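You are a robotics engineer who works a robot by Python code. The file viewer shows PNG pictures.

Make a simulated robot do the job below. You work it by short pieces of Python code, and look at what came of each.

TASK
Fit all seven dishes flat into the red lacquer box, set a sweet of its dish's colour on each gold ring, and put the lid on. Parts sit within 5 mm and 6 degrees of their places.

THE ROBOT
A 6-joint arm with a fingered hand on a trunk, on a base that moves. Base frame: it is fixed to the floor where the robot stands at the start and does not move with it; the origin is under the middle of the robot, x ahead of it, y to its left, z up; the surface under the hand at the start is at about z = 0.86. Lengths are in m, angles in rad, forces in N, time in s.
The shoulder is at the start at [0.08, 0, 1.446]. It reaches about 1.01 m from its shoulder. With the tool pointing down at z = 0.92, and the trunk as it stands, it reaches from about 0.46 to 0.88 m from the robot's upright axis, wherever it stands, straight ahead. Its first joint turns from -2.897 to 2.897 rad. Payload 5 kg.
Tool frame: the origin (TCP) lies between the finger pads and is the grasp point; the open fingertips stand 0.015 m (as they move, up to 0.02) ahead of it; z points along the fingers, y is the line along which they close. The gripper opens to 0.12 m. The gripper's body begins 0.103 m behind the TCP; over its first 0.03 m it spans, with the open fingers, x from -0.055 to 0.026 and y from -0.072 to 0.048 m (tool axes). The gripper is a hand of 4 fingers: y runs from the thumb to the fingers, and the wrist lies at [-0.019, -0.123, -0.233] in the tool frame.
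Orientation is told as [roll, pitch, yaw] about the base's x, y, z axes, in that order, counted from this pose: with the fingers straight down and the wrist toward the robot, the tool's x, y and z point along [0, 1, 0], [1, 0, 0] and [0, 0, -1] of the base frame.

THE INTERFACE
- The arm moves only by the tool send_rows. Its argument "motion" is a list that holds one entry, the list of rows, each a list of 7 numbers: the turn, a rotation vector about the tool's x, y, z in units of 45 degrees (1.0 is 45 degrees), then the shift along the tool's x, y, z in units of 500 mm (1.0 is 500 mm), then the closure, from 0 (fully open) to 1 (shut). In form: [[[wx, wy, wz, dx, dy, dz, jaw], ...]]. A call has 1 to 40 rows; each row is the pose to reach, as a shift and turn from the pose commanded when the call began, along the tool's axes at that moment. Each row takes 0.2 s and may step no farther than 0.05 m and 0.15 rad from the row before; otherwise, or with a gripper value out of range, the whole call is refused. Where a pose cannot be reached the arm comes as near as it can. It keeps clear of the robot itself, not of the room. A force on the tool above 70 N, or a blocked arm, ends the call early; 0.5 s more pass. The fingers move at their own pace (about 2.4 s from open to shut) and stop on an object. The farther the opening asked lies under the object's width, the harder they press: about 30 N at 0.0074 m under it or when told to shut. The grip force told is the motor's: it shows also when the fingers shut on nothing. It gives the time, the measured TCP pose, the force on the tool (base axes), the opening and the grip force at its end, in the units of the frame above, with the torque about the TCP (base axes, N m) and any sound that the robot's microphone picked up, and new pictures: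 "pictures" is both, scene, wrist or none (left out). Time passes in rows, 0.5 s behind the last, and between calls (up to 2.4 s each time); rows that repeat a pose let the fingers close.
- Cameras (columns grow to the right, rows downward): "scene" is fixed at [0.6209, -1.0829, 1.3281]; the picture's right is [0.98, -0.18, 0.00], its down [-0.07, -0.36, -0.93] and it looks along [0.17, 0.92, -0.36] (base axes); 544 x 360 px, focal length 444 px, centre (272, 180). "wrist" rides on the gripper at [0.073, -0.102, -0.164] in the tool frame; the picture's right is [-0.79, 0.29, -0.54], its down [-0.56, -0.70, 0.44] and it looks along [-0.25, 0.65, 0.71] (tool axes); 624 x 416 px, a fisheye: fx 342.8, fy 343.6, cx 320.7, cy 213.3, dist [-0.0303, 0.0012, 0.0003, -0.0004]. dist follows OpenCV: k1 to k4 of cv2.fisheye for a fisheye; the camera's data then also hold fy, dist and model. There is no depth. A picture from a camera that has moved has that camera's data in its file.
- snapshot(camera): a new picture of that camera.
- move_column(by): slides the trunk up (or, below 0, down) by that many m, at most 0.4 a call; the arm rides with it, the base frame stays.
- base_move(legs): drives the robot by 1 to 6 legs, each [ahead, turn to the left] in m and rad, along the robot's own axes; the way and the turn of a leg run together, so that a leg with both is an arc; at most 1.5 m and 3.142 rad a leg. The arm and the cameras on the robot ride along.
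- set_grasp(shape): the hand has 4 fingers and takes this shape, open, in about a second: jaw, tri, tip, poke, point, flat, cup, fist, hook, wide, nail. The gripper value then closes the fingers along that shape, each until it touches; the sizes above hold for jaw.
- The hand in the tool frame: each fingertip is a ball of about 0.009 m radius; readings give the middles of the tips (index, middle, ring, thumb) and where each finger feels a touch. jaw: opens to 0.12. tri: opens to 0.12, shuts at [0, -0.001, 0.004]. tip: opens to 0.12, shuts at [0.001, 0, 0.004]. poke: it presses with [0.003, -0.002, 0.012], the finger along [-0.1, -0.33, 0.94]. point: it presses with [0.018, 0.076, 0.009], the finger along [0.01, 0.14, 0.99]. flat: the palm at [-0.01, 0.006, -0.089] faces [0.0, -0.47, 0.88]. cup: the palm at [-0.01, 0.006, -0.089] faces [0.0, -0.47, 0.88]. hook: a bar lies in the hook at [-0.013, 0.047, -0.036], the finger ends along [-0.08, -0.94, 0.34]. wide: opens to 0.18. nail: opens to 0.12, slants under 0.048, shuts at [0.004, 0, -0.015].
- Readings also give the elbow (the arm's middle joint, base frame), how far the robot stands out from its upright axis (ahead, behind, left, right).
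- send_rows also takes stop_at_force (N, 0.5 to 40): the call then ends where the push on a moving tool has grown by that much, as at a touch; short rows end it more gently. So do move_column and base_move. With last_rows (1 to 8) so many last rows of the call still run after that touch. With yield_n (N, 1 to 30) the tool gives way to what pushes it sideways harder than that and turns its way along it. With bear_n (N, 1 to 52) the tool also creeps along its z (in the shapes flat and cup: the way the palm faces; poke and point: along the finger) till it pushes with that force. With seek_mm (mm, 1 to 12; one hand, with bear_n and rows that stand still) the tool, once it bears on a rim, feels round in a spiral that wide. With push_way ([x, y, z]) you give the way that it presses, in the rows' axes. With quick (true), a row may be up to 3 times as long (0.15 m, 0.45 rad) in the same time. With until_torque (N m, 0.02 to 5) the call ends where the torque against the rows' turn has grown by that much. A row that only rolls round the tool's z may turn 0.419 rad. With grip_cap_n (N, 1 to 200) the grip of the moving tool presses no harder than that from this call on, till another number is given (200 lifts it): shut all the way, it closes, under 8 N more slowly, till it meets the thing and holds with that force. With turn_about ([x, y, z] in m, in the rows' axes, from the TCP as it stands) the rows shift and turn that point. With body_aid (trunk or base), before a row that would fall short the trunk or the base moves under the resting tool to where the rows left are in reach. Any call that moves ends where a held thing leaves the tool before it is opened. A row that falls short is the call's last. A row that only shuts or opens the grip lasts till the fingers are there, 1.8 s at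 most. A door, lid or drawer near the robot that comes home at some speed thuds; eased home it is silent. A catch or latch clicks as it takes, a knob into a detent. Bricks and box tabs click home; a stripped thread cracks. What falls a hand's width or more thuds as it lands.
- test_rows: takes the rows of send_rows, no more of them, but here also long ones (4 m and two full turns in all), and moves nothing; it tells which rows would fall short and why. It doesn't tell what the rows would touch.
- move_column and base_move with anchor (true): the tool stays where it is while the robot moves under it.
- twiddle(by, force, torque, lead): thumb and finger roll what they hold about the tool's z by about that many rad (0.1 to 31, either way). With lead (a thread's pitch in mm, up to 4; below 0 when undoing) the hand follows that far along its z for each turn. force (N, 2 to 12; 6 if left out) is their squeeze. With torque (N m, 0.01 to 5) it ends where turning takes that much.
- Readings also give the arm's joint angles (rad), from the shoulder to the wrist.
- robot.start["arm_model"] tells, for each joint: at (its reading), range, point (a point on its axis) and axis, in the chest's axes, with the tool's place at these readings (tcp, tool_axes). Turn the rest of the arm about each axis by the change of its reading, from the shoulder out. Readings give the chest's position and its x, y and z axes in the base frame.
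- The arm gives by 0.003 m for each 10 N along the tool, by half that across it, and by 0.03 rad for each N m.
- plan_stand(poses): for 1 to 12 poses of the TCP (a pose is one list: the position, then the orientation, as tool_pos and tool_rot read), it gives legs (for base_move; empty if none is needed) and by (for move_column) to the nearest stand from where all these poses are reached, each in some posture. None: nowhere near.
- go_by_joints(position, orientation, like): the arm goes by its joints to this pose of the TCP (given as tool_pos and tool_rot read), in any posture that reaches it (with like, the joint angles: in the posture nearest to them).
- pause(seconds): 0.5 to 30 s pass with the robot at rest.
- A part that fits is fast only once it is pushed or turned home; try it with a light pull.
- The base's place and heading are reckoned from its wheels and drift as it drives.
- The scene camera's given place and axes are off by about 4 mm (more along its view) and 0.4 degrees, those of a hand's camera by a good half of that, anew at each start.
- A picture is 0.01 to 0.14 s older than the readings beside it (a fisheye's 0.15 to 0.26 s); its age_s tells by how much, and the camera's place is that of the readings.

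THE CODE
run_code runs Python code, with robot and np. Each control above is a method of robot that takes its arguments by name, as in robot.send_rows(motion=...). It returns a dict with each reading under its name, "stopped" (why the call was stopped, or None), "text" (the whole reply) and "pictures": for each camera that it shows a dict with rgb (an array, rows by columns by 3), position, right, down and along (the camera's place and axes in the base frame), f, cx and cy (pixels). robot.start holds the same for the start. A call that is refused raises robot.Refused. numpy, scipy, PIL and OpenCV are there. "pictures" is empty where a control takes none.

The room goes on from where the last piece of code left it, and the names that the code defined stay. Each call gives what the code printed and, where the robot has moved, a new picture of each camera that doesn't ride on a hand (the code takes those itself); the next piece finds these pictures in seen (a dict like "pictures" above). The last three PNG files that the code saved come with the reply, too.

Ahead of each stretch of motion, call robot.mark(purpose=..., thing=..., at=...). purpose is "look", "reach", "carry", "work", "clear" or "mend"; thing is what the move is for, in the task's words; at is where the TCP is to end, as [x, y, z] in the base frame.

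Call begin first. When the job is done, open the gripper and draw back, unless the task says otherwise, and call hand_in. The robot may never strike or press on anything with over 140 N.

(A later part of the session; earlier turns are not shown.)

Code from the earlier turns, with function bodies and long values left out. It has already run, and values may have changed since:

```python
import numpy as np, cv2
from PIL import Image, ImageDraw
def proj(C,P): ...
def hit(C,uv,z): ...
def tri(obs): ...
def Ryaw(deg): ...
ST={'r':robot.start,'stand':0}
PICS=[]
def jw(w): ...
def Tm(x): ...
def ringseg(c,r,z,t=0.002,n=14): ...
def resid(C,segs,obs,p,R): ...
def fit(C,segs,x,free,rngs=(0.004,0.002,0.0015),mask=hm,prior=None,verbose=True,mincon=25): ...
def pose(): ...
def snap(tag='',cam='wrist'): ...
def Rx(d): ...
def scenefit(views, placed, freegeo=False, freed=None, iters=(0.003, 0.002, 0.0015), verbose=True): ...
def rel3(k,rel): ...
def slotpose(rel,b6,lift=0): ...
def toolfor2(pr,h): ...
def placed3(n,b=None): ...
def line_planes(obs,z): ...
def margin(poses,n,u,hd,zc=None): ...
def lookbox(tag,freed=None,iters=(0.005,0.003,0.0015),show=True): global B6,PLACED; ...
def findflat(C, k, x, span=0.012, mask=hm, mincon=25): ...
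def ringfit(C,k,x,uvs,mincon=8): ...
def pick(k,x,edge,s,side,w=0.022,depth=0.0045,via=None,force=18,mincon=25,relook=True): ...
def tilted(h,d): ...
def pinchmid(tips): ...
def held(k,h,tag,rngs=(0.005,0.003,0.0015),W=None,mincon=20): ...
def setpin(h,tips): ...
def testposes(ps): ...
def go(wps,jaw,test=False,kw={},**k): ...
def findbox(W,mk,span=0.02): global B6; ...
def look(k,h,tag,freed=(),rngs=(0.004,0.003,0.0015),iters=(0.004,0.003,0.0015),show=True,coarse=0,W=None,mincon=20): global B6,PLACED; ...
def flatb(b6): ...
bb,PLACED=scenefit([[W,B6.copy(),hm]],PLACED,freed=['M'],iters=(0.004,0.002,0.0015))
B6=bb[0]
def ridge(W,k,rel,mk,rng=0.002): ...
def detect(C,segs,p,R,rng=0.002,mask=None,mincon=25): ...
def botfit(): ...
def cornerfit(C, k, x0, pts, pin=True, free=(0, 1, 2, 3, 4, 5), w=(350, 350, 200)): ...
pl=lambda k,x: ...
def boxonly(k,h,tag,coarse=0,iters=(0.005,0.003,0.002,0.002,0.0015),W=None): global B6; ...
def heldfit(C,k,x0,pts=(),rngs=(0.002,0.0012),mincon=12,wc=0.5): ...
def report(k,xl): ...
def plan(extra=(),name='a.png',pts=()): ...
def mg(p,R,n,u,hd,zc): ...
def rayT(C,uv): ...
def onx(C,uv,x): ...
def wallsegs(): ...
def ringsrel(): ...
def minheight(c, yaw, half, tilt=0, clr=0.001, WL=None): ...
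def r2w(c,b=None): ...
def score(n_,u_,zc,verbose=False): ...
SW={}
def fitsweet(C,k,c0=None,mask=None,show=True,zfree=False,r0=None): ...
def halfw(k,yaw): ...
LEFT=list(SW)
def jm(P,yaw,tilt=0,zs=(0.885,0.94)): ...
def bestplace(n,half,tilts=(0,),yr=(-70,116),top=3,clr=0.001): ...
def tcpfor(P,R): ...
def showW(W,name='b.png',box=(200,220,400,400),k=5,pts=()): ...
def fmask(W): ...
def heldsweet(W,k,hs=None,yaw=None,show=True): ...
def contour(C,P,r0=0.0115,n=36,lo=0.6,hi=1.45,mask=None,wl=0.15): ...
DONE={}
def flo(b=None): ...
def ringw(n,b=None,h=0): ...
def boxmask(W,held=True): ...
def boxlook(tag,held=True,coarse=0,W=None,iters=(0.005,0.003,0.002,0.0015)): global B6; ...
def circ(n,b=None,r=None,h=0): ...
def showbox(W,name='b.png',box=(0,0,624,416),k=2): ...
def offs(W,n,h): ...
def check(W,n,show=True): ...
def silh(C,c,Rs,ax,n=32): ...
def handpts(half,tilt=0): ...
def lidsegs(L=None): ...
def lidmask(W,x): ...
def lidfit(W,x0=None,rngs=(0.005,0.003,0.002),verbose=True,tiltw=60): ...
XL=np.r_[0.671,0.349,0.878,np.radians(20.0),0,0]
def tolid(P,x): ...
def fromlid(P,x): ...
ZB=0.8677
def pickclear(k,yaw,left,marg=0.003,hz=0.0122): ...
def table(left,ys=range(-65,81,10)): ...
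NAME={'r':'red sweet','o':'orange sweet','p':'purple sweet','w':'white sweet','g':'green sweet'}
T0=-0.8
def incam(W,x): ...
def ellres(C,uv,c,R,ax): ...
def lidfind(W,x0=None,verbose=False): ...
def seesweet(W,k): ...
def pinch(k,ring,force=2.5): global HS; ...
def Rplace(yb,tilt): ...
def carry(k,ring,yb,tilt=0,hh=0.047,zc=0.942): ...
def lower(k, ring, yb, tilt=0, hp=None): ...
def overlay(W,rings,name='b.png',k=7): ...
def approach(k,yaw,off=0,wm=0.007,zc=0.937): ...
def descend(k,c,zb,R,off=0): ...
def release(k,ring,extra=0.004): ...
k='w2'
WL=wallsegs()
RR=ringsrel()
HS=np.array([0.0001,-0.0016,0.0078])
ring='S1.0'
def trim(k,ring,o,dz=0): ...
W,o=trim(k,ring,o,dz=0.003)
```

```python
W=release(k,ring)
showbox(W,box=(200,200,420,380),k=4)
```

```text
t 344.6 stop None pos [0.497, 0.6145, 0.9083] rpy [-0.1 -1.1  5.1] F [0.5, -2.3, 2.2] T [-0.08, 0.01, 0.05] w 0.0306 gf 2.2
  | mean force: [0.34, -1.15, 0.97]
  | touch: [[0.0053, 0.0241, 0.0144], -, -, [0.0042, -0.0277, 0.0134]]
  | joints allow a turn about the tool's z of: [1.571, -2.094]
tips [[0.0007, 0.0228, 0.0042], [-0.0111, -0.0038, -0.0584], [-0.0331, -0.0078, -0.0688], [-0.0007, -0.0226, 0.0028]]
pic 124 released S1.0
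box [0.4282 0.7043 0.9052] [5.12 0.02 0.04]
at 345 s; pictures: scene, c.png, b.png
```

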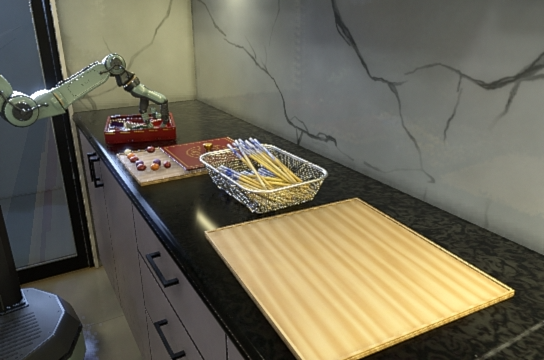

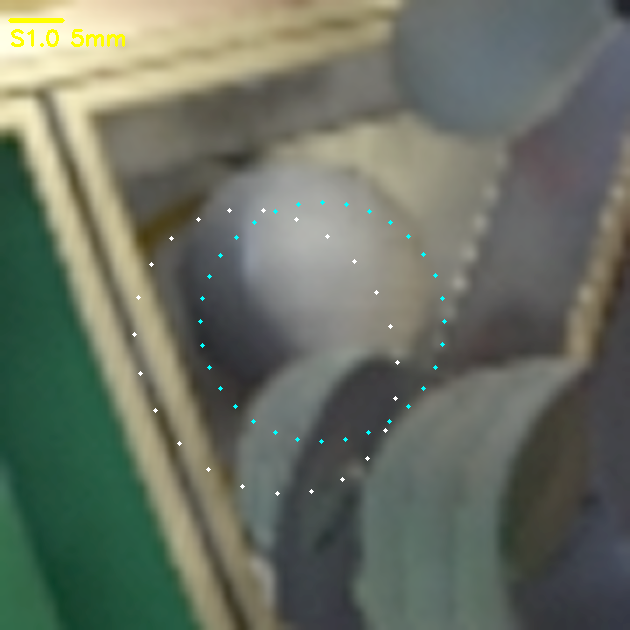

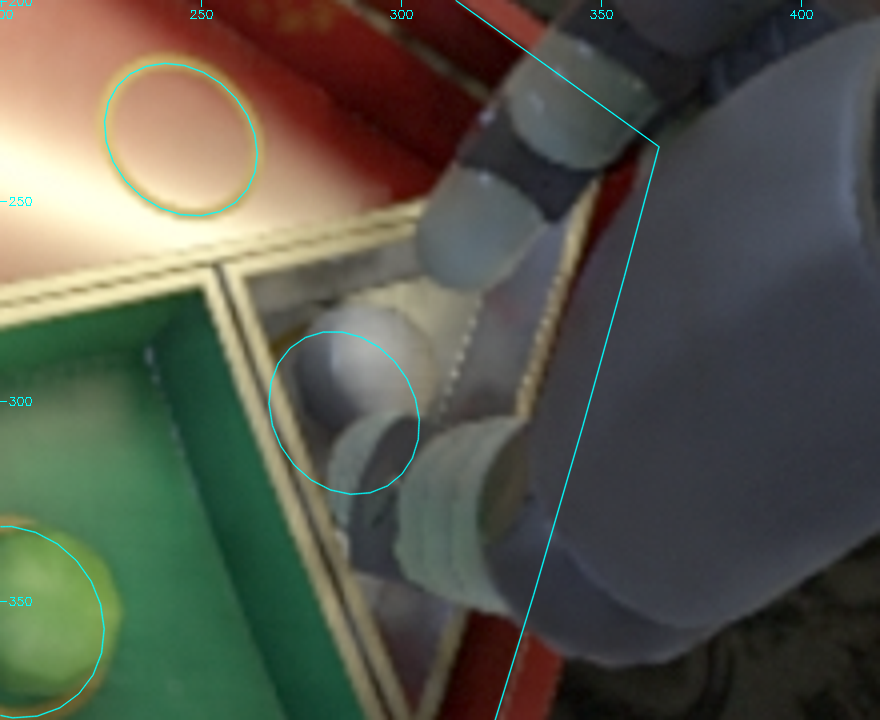

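```python
p,R=pose();pb,Rb=Tm(B6);v=pb+Rb@[0.075,-0.175,0];v[2]=0.945
robot.mark(purpose='clear',thing='white sweet',at=[float(a) for a in v])
go([(np.r_[p[:2],0.945],R),(v,R)],ST['jaw'],v=0.025,blend=0.02,acc=2.5,hold=1)
W=boxlook('past S1',held=False);overlay(W,['S1.0','Q.0'],'c.png');showbox(W)
table(LEFT)
```

```text
t 345.5 stop stopped in row 3: the held thing left the tool; the commanded pose is now the measured one pos [0.4973, 0.6169, 0.9127] rpy [-0.1 -1.1  5.1] F [0.0, 0.1, 0.4] T [0.0, 0.02, 0.01] w 0.0249 gf 0.2
  | joints allow a turn about the tool's z of: [1.571, -2.094]
  | stopped in row 3: the held thing left the tool; the commanded pose is now the measured one
pic 125 past S1
box [0.427  0.7047 0.8989] [ 5.14 -0.16  0.15]
         [-65, -55, -45, -35, -25, -15, -5, 5, 15, 25, 35, 45, 55, 65, 75]
w1  0    [-4, -1, -1, -1, -1, -1, 0, -1, -1, -1, -1, 0, -1, -2, -2] [0.518 0.227]
o1  0    [-7, -4, -1, 4, 4, 2, 0, -1, -1, -1, -1, 0, 2, 4, 3] [0.518 0.182]
r1  20   [-5, -3, 0, 3, 4, 1, -1, -1, -1, -1, -1, -1, 1, 4, 1] [0.518 0.143]
p1  0    [-9, -6, -2, 2, 6, 3, 0, -1, 1, 2, 3, 3, 5, 2, -2] [0.522 0.095]
r2  20   [-8, -5, -2, 0, -4, -8, -10, -9, -5, -1, -1, -1, 1, 0, -5] [0.519 0.06 ]
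r3  14   [-1, -1, -1, -1, -1, -3, -5, -6, -6, -6, -5, -4, -1, 0, -1] [0.593 0.221]
p2  0    [-1, -5, -7, -7, -4, -1, 4, 3, 4, 7, 8, 5, 1, -3, -5] [0.573 0.081]
o2  0    [2, 6, 5, 1, -3, -6, -7, -7, -7, -7, -5, -1, -2, -6, -9] [0.555 0.046]
r5  109  [-1, -4, -6, -6, -3, -3, -4, -4, -5, -5, -4, -3, -2, 1, 4] [0.594 0.045]
at 346 s; pictures: scene, c.png, b.png
```

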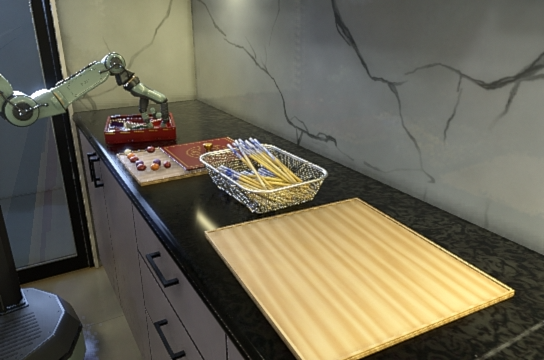

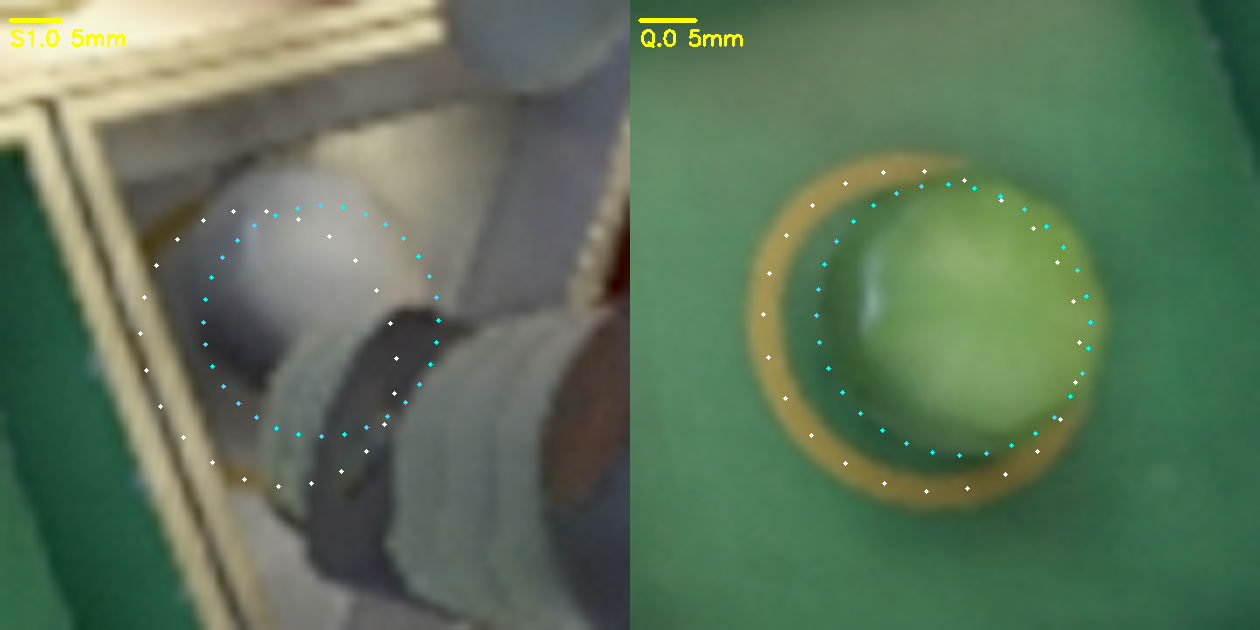

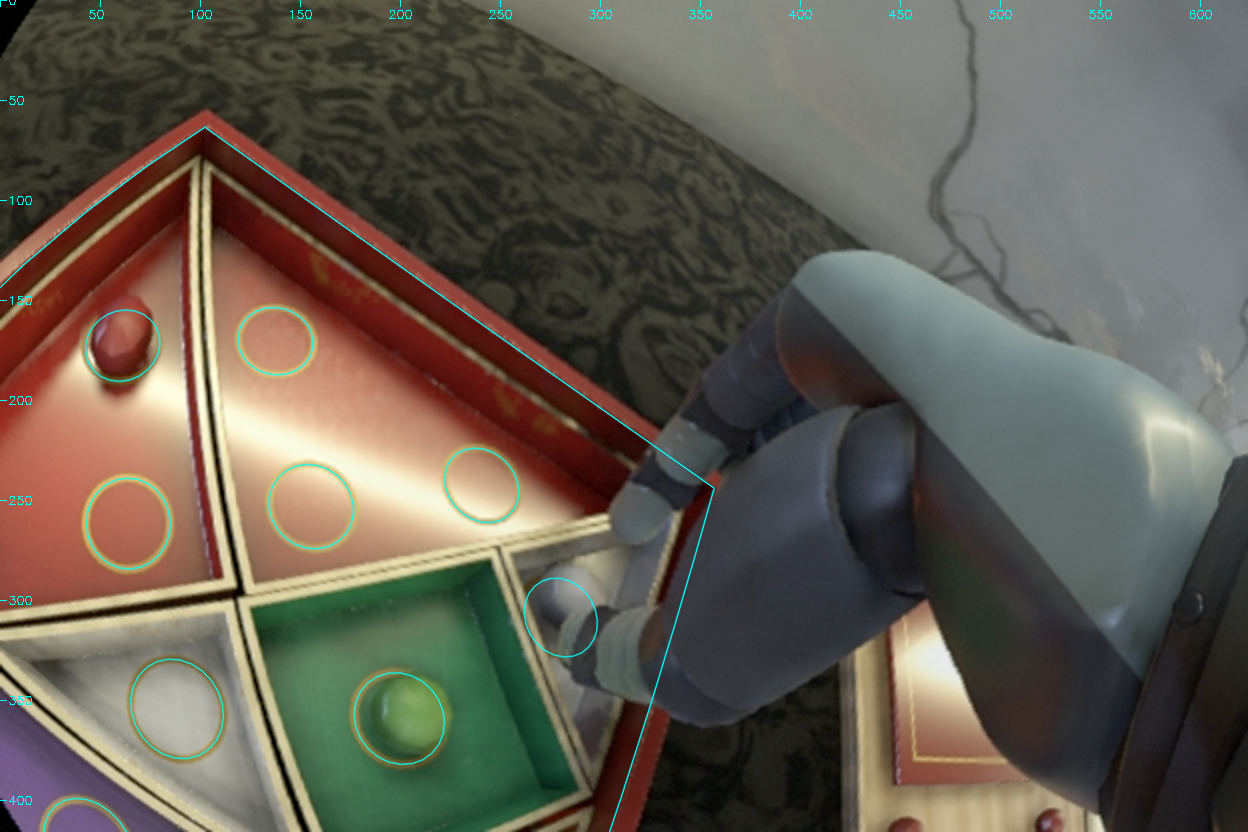

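```python
p,R=pose();B6[2]=0.9053
go([(np.r_[p[:2],0.945],R),(v,R)],ST['jaw'],v=0.025,blend=0.02,acc=2.5,hold=2)
W=boxlook('past S1',held=False);overlay(W,['S1.0','Q.0'],'c.png');showbox(W)
```

```text
t 347.7 stop None pos [0.5188, 0.5354, 0.9419] rpy [-0.1 -1.1  5.1] F [-0.8, -0.6, 0.0] T [0.03, -0.02, -0.02] w 0.0249 gf 0.0
  | mean force: [-0.05, 0.05, 0.14]
  | joints allow a turn about the tool's z of: [1.92, -2.094]
pic 126 past S1
box [0.4271 0.7054 0.9062] [ 5.11 -0.15 -0.13]
at 348 s; pictures: scene, c.png, b.png
```

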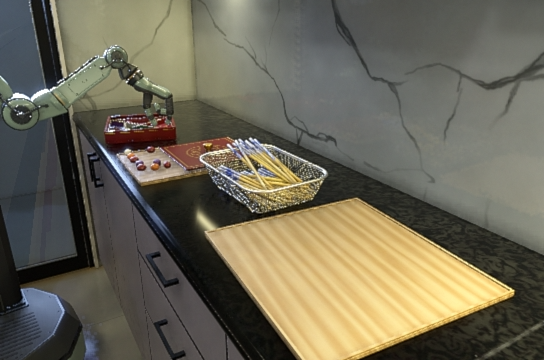

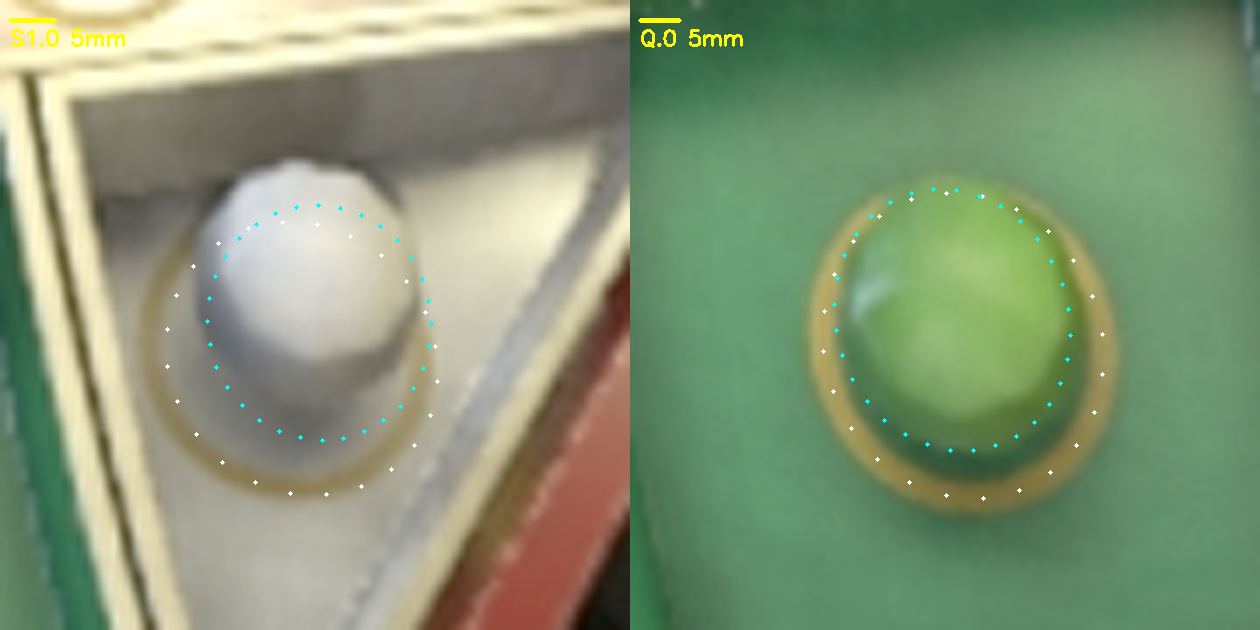

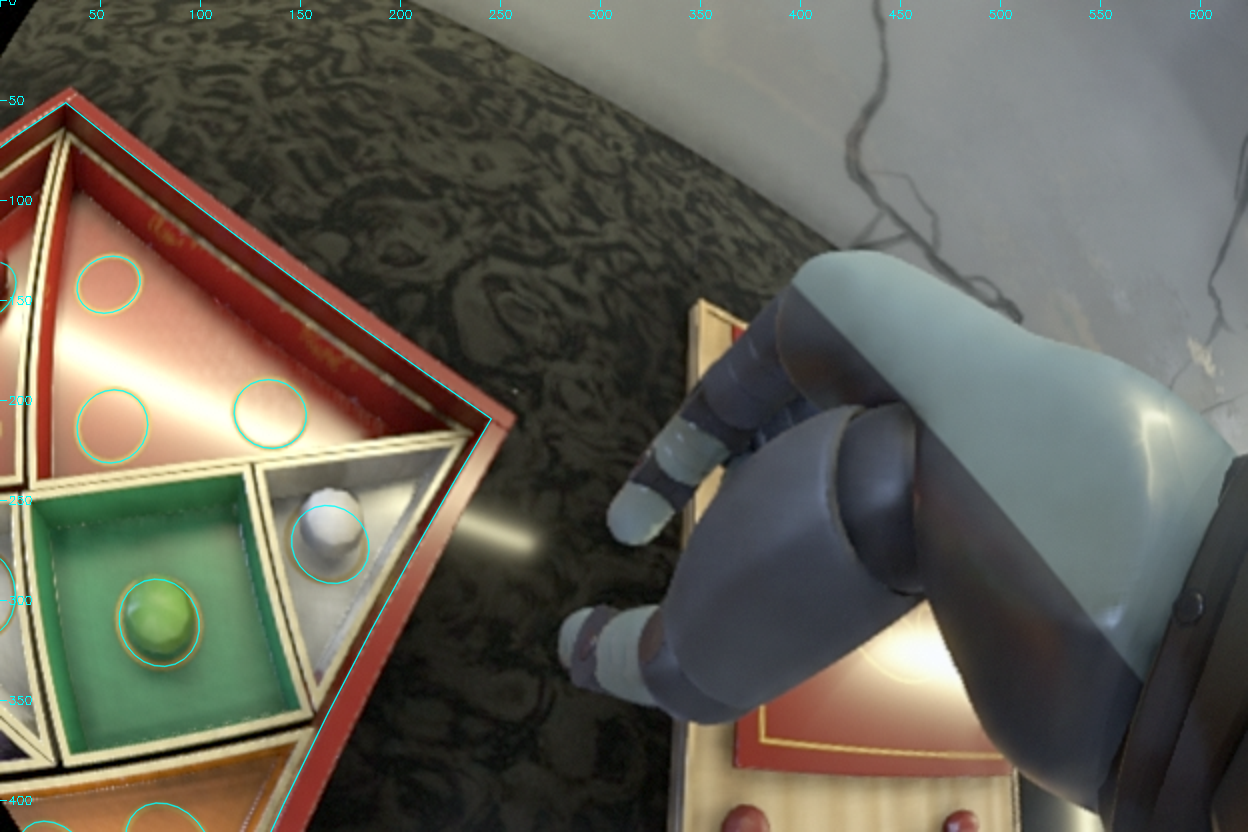

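```python
def zoom(items,name,k=10,h=30,gam=1.0):
    ims=[]
    for C,q in items:
        u0=int(np.clip(q[0]-h,0,624-2*h));v0=int(np.clip(q[1]-h,0,416-2*h));im=cv2.resize(C['rgb'][v0:v0+2*h,u0:u0+2*h],None,fx=k,fy=k,interpolation=cv2.INTER_LANCZOS4)
        ims.append((255*(im/255.)**gam).astype(np.uint8))
    while len(ims)>3 and len(ims)%3: ims.append(np.zeros_like(ims[0]))
    Image.fromarray(np.vstack([np.hstack(ims[i:i+3]) for i in range(0,len(ims),3)])).save(name)
zoom([(PICS[126],(165,262)),(PICS[124],(291,291)),(PICS[89],(168,358)),(PICS[89],(69,123)),(PICS[55],(179,314)),(PICS[119],(310,288))],'a.png',k=9,h=28,gam=1.6)
```

```text
at 348 s; pictures: a.png
```

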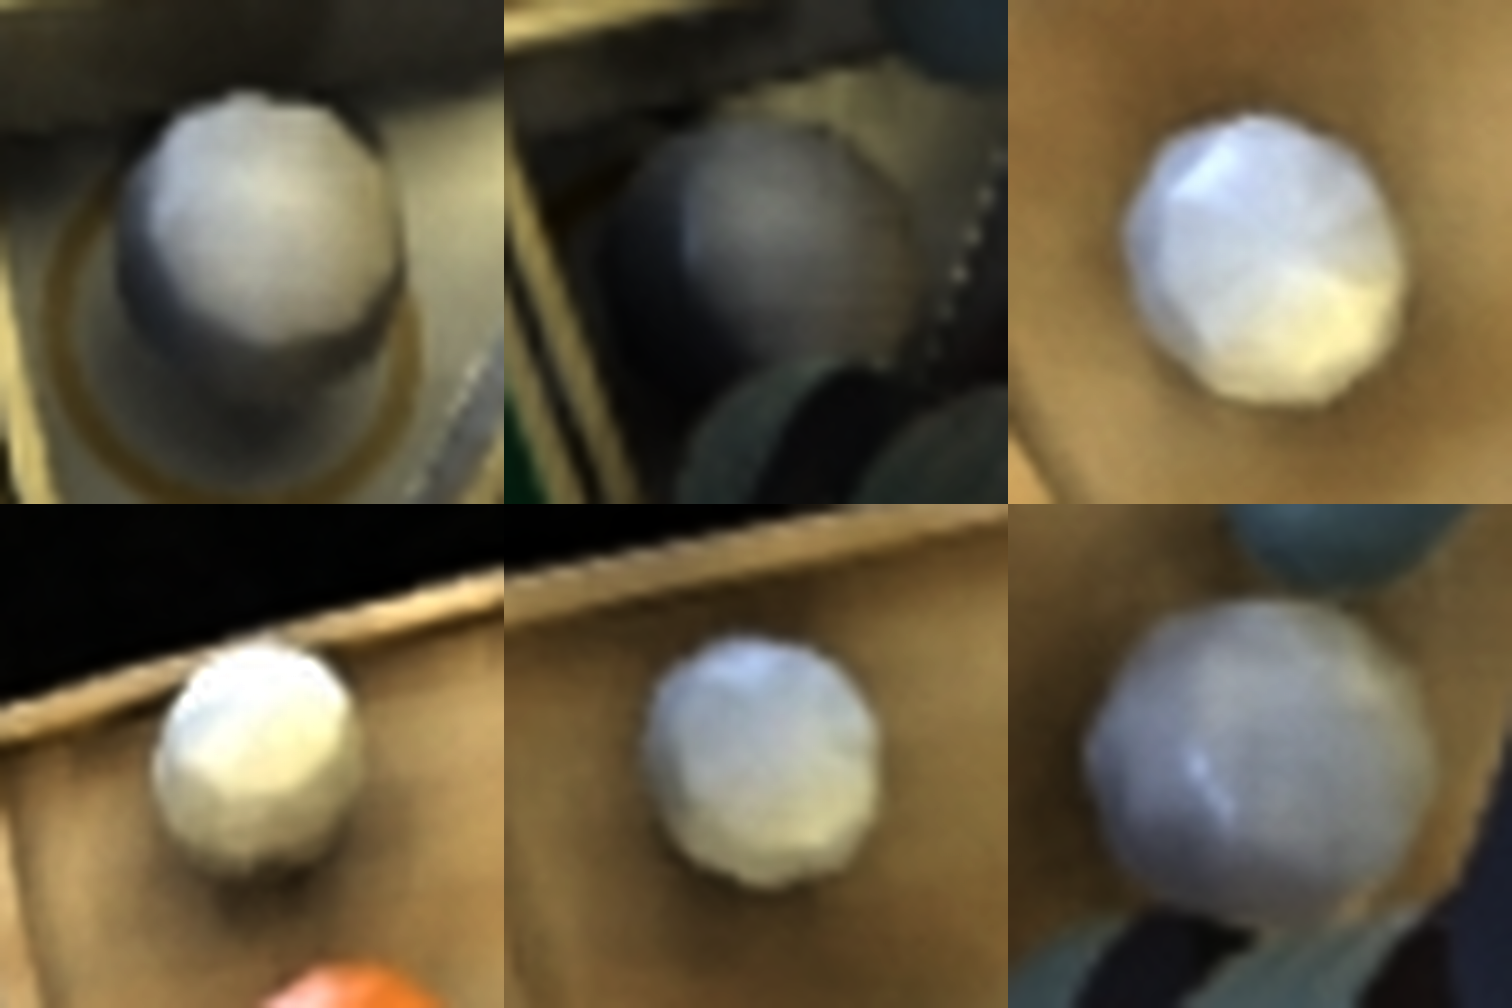

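```python
def boxcam(i,held=False):
    Wi=PICS[i];b0=np.r_[0.4278,0.7042,0.9053,np.radians(5.1),0,0]
    bb,_=scenefit([[Wi,b0,boxmask(Wi,held)]],PLACED,freed=[],iters=(0.005,0.003,0.002,0.002,0.0015),verbose=False);return incam(Wi,bb[0])
C124,C126=boxcam(124),boxcam(126)
P,e=tri([(C124,(290.7,293.6)),(C126,(165.5,260.5))]);print('sweet',np.round(P*1e3,1),e,'h',(P[2]-flo())*1e3,'ring model',RR['S1.0'])
for h in (0.0095,0.0115,0.0135): print(h,np.round(hit(C126,np.array([165.5,260.5]),flo()+h)*1e3,1),np.round(hit(C124,np.array([290.7,293.6]),flo()+h)*1e3,1))
def ringat(C,n,r=0.0151,dz=0,mask=None,free=(0,1)):
    sg=ringseg((0,0),r,0,n=28);x,o=fit(C,sg,[*RR[n],flo()+dz,0],list(free),rngs=(0.003,0.002,0.0015),mincon=8,verbose=False,mask=mask or fmask(C))
    rr=resid(C,sg,o,*Tm(x))/np.array([q[2] for q in o]);return x,len(o),np.median(rr)
for n in ('S1.0','Q.0','B.0','B.1','B.2'):
    x,m,dr=ringat(C126,n);print(n,np.round((x[:2]-RR[n])*1e3,1),m,'dr %.2f'%(dr*1e3))
# ring plane from two views
C109,C122=boxcam(109,True),boxcam(122,True)
for n in ('B.0','B.1','B.2'):
    ob=[]
    for C in (C109,C122,C126):
        x,m,dr=ringat(C,n);ob.append((C,proj(C,x[:3])))
    P,e=tri(ob);print(n,np.round((P-[*RR[n],flo()])*1e3,1))
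```

```text
sweet [ 62.4 -92.2 -25.1] [array([ 0.1, -0.7]), array([-0.2,  0.7])] h 10.225299016512011 ring model [ 0.05955269 -0.09533042]
0.0095 [ 63.1 -92.  -25.9] [ 62.2 -92.6 -25.9]
0.0115 [ 62.3 -92.1 -23.9] [ 61.1 -91.8 -23.9]
0.0135 [ 61.5 -92.2 -21.9] [ 60.  -91.1 -21.9]
S1.0 [0.  1.9] 19 dr -0.28
Q.0 [0.6 0.4] 24 dr -0.17
B.0 [0.3 0.2] 28 dr -0.41
B.1 [0.3 0.1] 28 dr -0.42
B.2 [0.4 0.1] 28 dr -0.50
B.0 [0.2 0.1 0.2]
B.1 [0.3 0.1 0. ]
B.2 [ 0.7  0.3 -0.5]
at 348 s; pictures: none, as the robot has not moved
```

```python
PLACED['S1']=('S1',PLACED['S1'][1]+[-0.0002,0.0017,0]);RR=ringsrel();WL=wallsegs()
BF=np.r_[0.4278,0.7042,0.9053,np.radians(5.1),0,0];B6=BF.copy()
def carry(k,ring,yb,tilt=0,hh=0.047,zc=0.942):
    global B6
    B6=BF.copy();Rp=Rplace(yb,tilt);hv=ringw(ring,BF,hh)-Rp@HS;p,R=pose()
    go([(np.r_[p[:2],zc],R),(np.r_[hv[:2],max(zc,hv[2]+0.012)],Rp),(hv,Rp)],1.0,v=0.04,wr=0.12,blend=0.035,acc=4,hold=2)
    W=boxlook('over '+ring);showbox(W,'a.png');return W
k='o2'
W,c,zb,R=approach(k,-51)
W,c=descend(k,c,zb,R)
```

```text
t 350.4 stop None pos [0.5085, 0.2301, 0.9106] rpy [ -0.2  -0.9 -51. ] F [0.7, -0.8, 0.2] T [-0.04, 0.04, -0.03] w 0.0272 gf 0.1
  | joints allow a turn about the tool's z of: [0.873, -3.142]
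pic 127 low o2
o2 lid n 124 board z 0.8647 at [0.507  0.2319 0.8725] pred [0.5085 0.2317] n 25 in tool [ 1.3 -4.4 38.6]
t 352.4 stop stopped in row 7: the force on the tool changed by as much as was asked; the commanded pose now lies on the row's line, as far along as the tool got pos [0.5055, 0.231, 0.8841] rpy [ -0.2  -0.9 -51. ] F [-0.2, -0.5, 0.5] T [0.01, -0.01, 0.0] w 0.0277 gf 0.0
  | joints allow a turn about the tool's z of: [1.047, -2.967]
  | stopped in row 7: the force on the tool changed by as much as was asked; the commanded pose now lies on the row's line, as far along as the tool got
pic 128 down o2
o2 lid n 108 board z 0.8680 at [0.5076 0.232  0.8758] pred [0.5093 0.2316] n 29 in tool [ 2.6 -0.6  8.1]
tcp over board 0.0159 [[0.0012, 0.0229, 0.0053], [0.0008, -0.0265, 0.0034]]
at 352 s; pictures: scene, a.png, b.png
```

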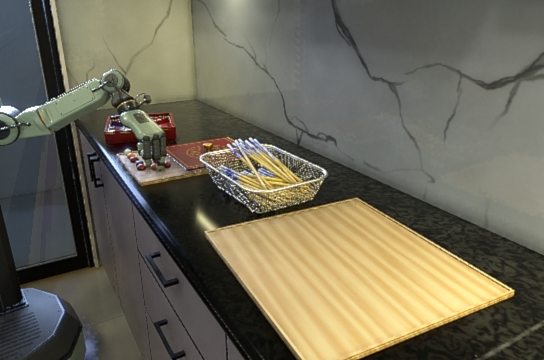

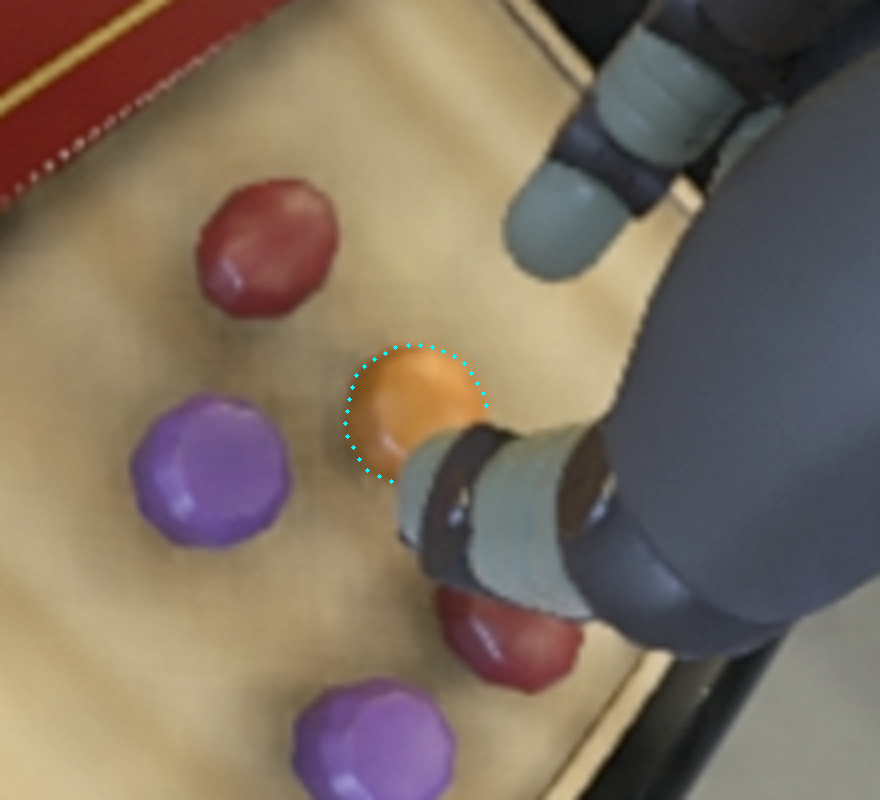

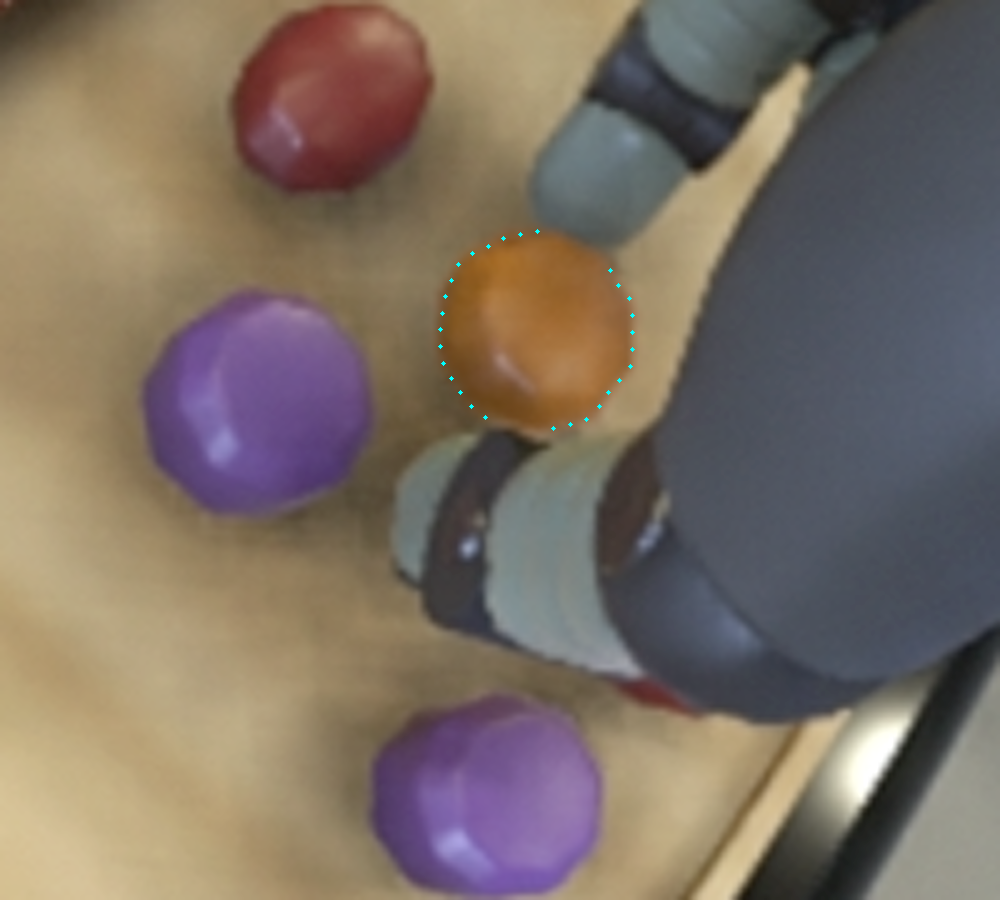

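```python
def centre(W,c,tol=0.0011):
    d=(c-W['tp'])@W['tR'];e=np.array([d[0]-0.0006,np.clip(d[1]+0.0018,-0.002,0.002),0])
    if abs(e[0])>tol:
        p,R=pose();v=R@e;v[2]=0;go([(p+v,R)],ST['jaw'],v=0.003,acc=1)
centre(W,c)
r=pinch('o2','M.1')
def minheight2(ring,yb,half,tilt=0,clr=0.0005,off=(0,0)):
    # walls and the sweets already placed
    c=RR[ring]+np.array(off)-(Ryaw(yb)@np.array([HS[0],0,0]))[:2];h=minheight(c,yb,half,T0+tilt,clr,WL)
    P,r=handpts(half);Q=(P-[0,0,0.004])@(Ryaw(yb)@Rx(T0+tilt)).T+[c[0],c[1],0]
    for n in DONE:
        d=np.linalg.norm(Q[:,:2]-RR[n],axis=1);rr=r+0.0135+clr;m=d<rr
        if m.any(): h=max(h,np.max(0.011+np.sqrt(rr[m]**2-d[m]**2)-Q[m,2]))
    return h
def opts(ring,k,ys,tilts=(0,-5)):
    hw=np.linalg.norm(SW[k]['ax']*SW[k]['Rh'][1])+0.009
    for t in tilts: print(ring,'tilt',t,[(float(y),round(1e3*minheight2(ring,y,hw-0.001,t)),round(1e3*minheight2(ring,y,hw+0.002,t)),round(float(jm(r2w(RR[ring]),y+5,t+T0,zs=(0.89,0.942))),2)) for y in ys])
opts('M.1',k,np.arange(-35,-5,3.0))
```

```text
t 353.3 stop None pos [0.5075, 0.2311, 0.8844] rpy [ -0.1  -0.8 -51. ] F [-0.4, 1.0, 1.3] T [0.0, -0.03, -0.01] w 0.0298 gf 0.0
  | touch: [[0.0036, 0.0266, 0.0155], -, -, [0.0038, -0.0299, 0.0147]]
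  | joints allow a turn about the tool's z of: [1.047, -2.967]
t 354.2 stop None pos [0.5078, 0.2314, 0.8847] rpy [ -0.1  -0.7 -51. ] F [-0.7, 0.3, 2.5] T [0.09, 0.06, -0.01] w 0.0191 gf 2.6
  | mean force: [-0.32, 0.01, 2.51]
  | touch: [[0.0004, 0.0114, 0.0071], -, -, [0.0026, -0.0221, 0.0123]]
  | joints allow a turn about the tool's z of: [1.047, -2.967]
tips [[0.0016, 0.0179, 0.0051], [-0.011, -0.0039, -0.0582], [-0.033, -0.008, -0.0668], [0.0003, -0.0229, 0.0042]]
t 355.4 stop None pos [0.5066, 0.2316, 0.8979] rpy [  0.1  -0.9 -51.1] F [1.2, -0.1, -0.6] T [0.03, -0.02, 0.01] w 0.0191 gf 2.4
  | touch: [[0.0005, 0.0111, 0.0066], -, -, [-0.0009, -0.0145, 0.0069]]
  | joints allow a turn about the tool's z of: [0.873, -3.142]
pic 129 lifted o2
held o2 [ 0.6 -2.7 10.4] n 30 mad 0.38 mid [ 1.  -2.5  4.6]
HS [ 1.1 -3.4  9.2] [ 1.6 -4.1  7.9]
M.1 tilt 0 [(-35.0, 34, 37, 0.11), (-32.0, 32, 35, 0.13), (-29.0, 29, 32, 0.16), (-26.0, 20, 28, 0.18), (-23.0, 17, 20, 0.2), (-20.0, 12, 17, 0.22), (-17.0, 17, 20, 0.24), (-14.0, 20, 22, 0.26), (-11.0, 21, 23, 0.28), (-8.0, 23, 25, 0.3)]
M.1 tilt -5 [(-35.0, 31, 34, 0.16), (-32.0, 29, 32, 0.18), (-29.0, 22, 29, 0.21), (-26.0, 17, 21, 0.23), (-23.0, 14, 17, 0.26), (-20.0, 14, 14, 0.28), (-17.0, 14, 16, 0.31), (-14.0, 16, 18, 0.33), (-11.0, 18, 20, 0.36), (-8.0, 20, 22, 0.38)]
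at 355 s; pictures: scene, b.png
```

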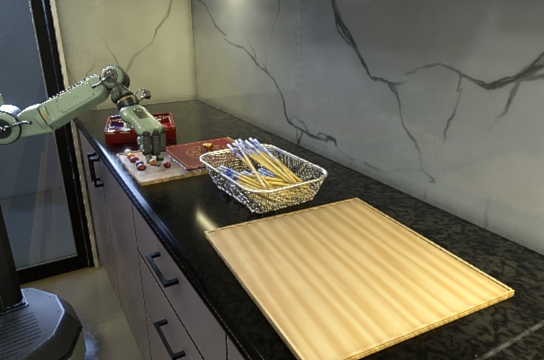

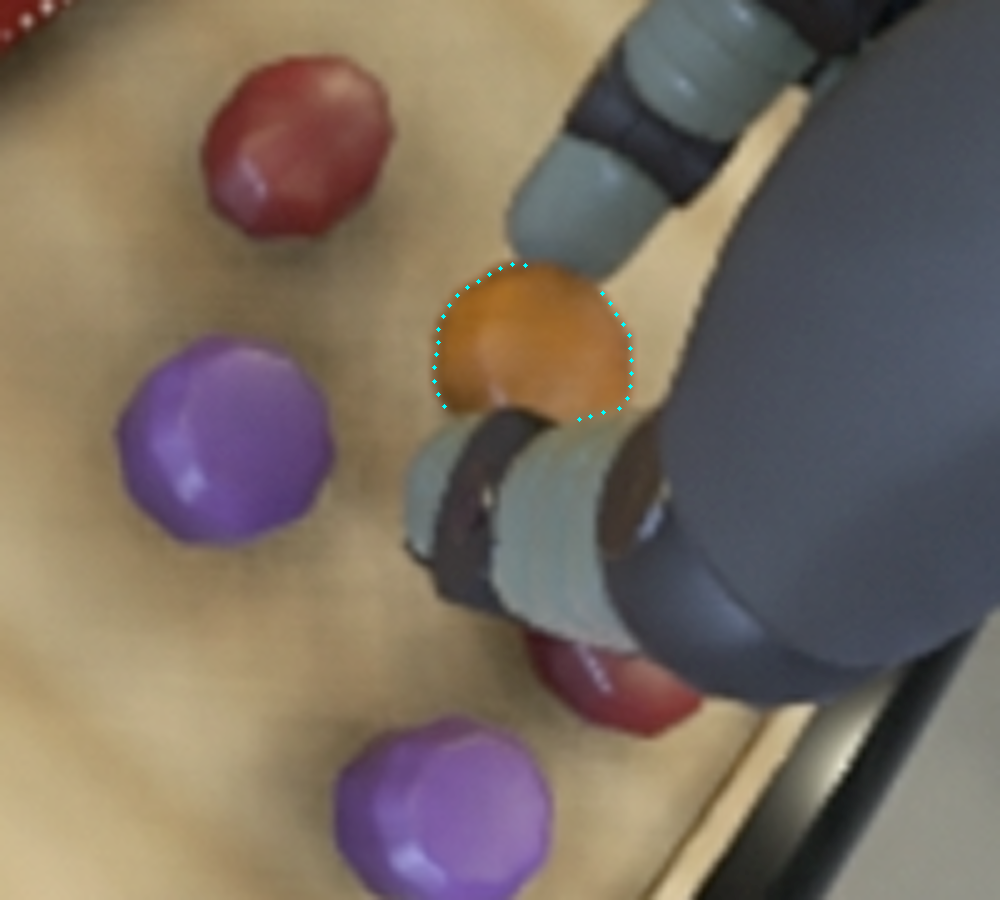

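```python
HS=np.array([0.0008,-0.0029,0.009]);ring='M.1'
W=carry(k,ring,-19,tilt=-4);W,o=lower(k,ring,-19,tilt=-4,hp=0.0165)
```

```text
t 358.9 stop None pos [0.3732, 0.6036, 0.9264] rpy [ -0.1  -5.  -13.7] F [-0.5, -0.5, 0.0] T [-0.01, -0.04, 0.03] w 0.0193 gf 2.6
  | mean force: [0.04, -0.19, -0.45]
  | touch: [[0.0007, 0.0101, 0.0074], -, -, [0.0, -0.0149, 0.0074]]
  | joints allow a turn about the tool's z of: [0.698, -2.269]
pic 130 over M.1
box [0.429  0.7054 0.9036] [5.1  0.11 0.08]
t 361.0 stop None pos [0.3737, 0.6024, 0.8898] rpy [  0.2  -4.8 -13.9] F [-0.2, -0.3, 1.9] T [0.03, 0.02, -0.01] w 0.0192 gf 2.7
  | touch: [[0.0006, 0.0109, 0.0073], -, -, [0.0018, -0.0171, 0.0098]]
  | joints allow a turn about the tool's z of: [0.698, -2.618]
pic 131 down M.1
box [0.4292 0.7058 0.903 ] [5.01 0.07 0.04]
offset [-0.2 -0.9 12.4] drop 4.6
at 361 s; pictures: scene, a.png, b.png
```

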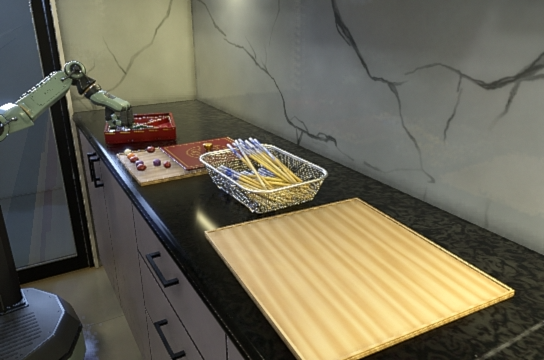

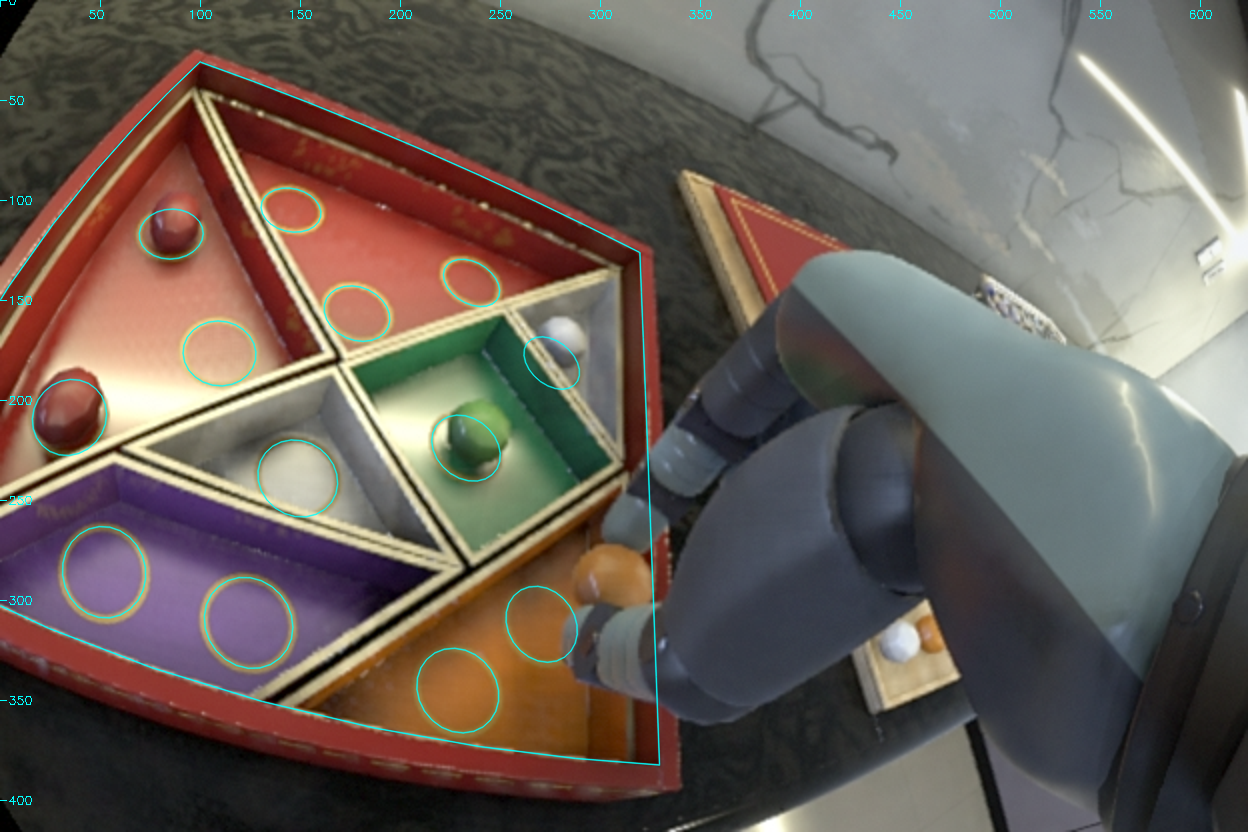

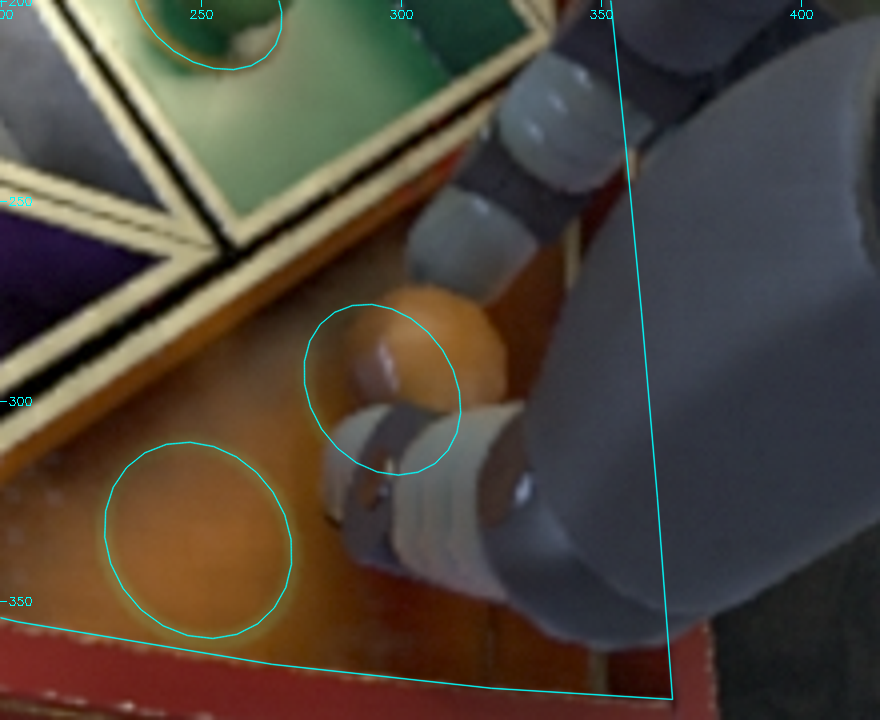

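```python
W=release(k,ring)
table(LEFT)
def approach(k,yaw,off=0,wm=0.007,zc=0.937):
    R=Ryaw(yaw)@Rx(T0);c=fromlid(SW[k]['l'],XL);wo=2*halfw(k,yaw)+wm;p,R0_=pose()
    robot.mark(purpose='reach',thing=NAME[k[0]],at=[float(c[0]),float(c[1]),0.8835])
    t=tcpfor(np.r_[c[:2],ZB+0.038],R)+R[:,1]*off
    w=[(np.r_[t[:2],zc],R),(t,R)]
    if p[2]<zc-0.012: w=[(np.r_[p[:2],zc+0.012],R0_)]+w
    r=go(w,jw(wo),v=0.04,wr=0.13,blend=0.022,acc=4,jaw0=ST['jaw'],jspan=(0.35,0.7),hold=1)
    if r['stopped']: raise RuntimeError(r['stopped'])
    W=snap('low '+k);c,uv,zb=seesweet(W,k);showW(W,'a.png',box=(180,200,400,400),k=4,pts=uv);return W,c,zb,R
k='p2'
W,c,zb,R=approach(k,36)
W,c=descend(k,c,zb,R)
```

```text
t 362.4 stop None pos [0.3735, 0.6024, 0.8899] rpy [  0.2  -4.8 -13.9] F [1.3, 0.1, 1.9] T [0.03, 0.0, -0.01] w 0.0293 gf 0.1
  | mean force: [0.45, -0.17, 1.09]
  | touch: [-, -, -, [0.0054, -0.0315, 0.0152]]
  | joints allow a turn about the tool's z of: [0.698, -2.618]
tips [[0.0005, 0.0215, 0.0045], [-0.0114, -0.0045, -0.0614], [-0.0329, -0.0069, -0.0709], [-0.0005, -0.0276, 0.0027]]
pic 132 released M.1
box [0.4291 0.7055 0.9038] [5.03 0.05 0.07]
         [-65, -55, -45, -35, -25, -15, -5, 5, 15, 25, 35, 45, 55, 65, 75]
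w1  0    [-4, -1, -1, -1, -1, -1, 0, -1, -1, -1, -1, 0, -1, -2, -2] [0.518 0.227]
o1  0    [-7, -4, -1, 4, 4, 2, 0, -1, -1, -1, -1, 0, 2, 4, 3] [0.518 0.182]
r1  20   [-5, -3, 0, 3, 4, 1, -1, -1, -1, -1, -1, -1, 1, 4, 1] [0.518 0.143]
p1  0    [-9, -6, -2, 2, 6, 3, 0, -1, 1, 2, 3, 3, 5, 2, -2] [0.522 0.095]
r2  20   [-8, -5, -2, 2, 4, 1, -1, -1, -1, -1, -1, -1, 1, 0, -5] [0.519 0.06 ]
r3  14   [-1, -1, -1, -1, -1, -3, -5, -6, -6, -6, -5, -4, -1, 0, -1] [0.593 0.221]
p2  0    [-1, -5, -7, -7, -4, -1, 4, 3, 4, 7, 8, 7, 9, 12, 16] [0.573 0.081]
r5  109  [-1, -4, -6, -6, -3, -3, -4, -4, -5, -4, -4, -3, -2, 1, 4] [0.594 0.045]
t 365.8 stop None pos [0.5121, 0.2687, 0.9093] rpy [ 0.2 -0.9 35.6] F [0.0, -0.1, 0.6] T [0.02, -0.02, 0.02] w 0.0305 gf 0.0
  | joints allow a turn about the tool's z of: [2.269, -1.745]
pic 133 low p2
p2 lid n 77 board z 0.8685 at [0.5089 0.2688 0.8773] pred [0.5114 0.2691] n 25 in tool [ 1.9 -2.7 32. ]
t 367.8 stop stopped in row 7: the force on the tool changed by as much as was asked; the commanded pose now lies on the row's line, as far along as the tool got pos [0.5112, 0.2712, 0.8842] rpy [ 0.2 -0.8 36.2] F [0.8, 0.0, 0.5] T [0.01, 0.04, 0.02] w 0.0311 gf 0.1
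  | touch: [-, -, -, [0.0059, -0.0298, 0.0159]]
  | joints allow a turn about the tool's z of: [2.443, -1.571]
  | stopped in row 7: the force on the tool changed by as much as was asked; the commanded pose now lies on the row's line, as far along as the tool got
pic 134 down p2
p2 lid n 74 board z 0.8683 at [0.5092 0.269  0.8771] pred [0.5114 0.2691] n 31 in tool [-0.3 -2.7  7. ]
tcp over board 0.0158 [[0.0013, 0.0243, 0.0049], [-0.0006, -0.0252, 0.0044]]
at 368 s; pictures: scene, c.png, a.png, b.png
```

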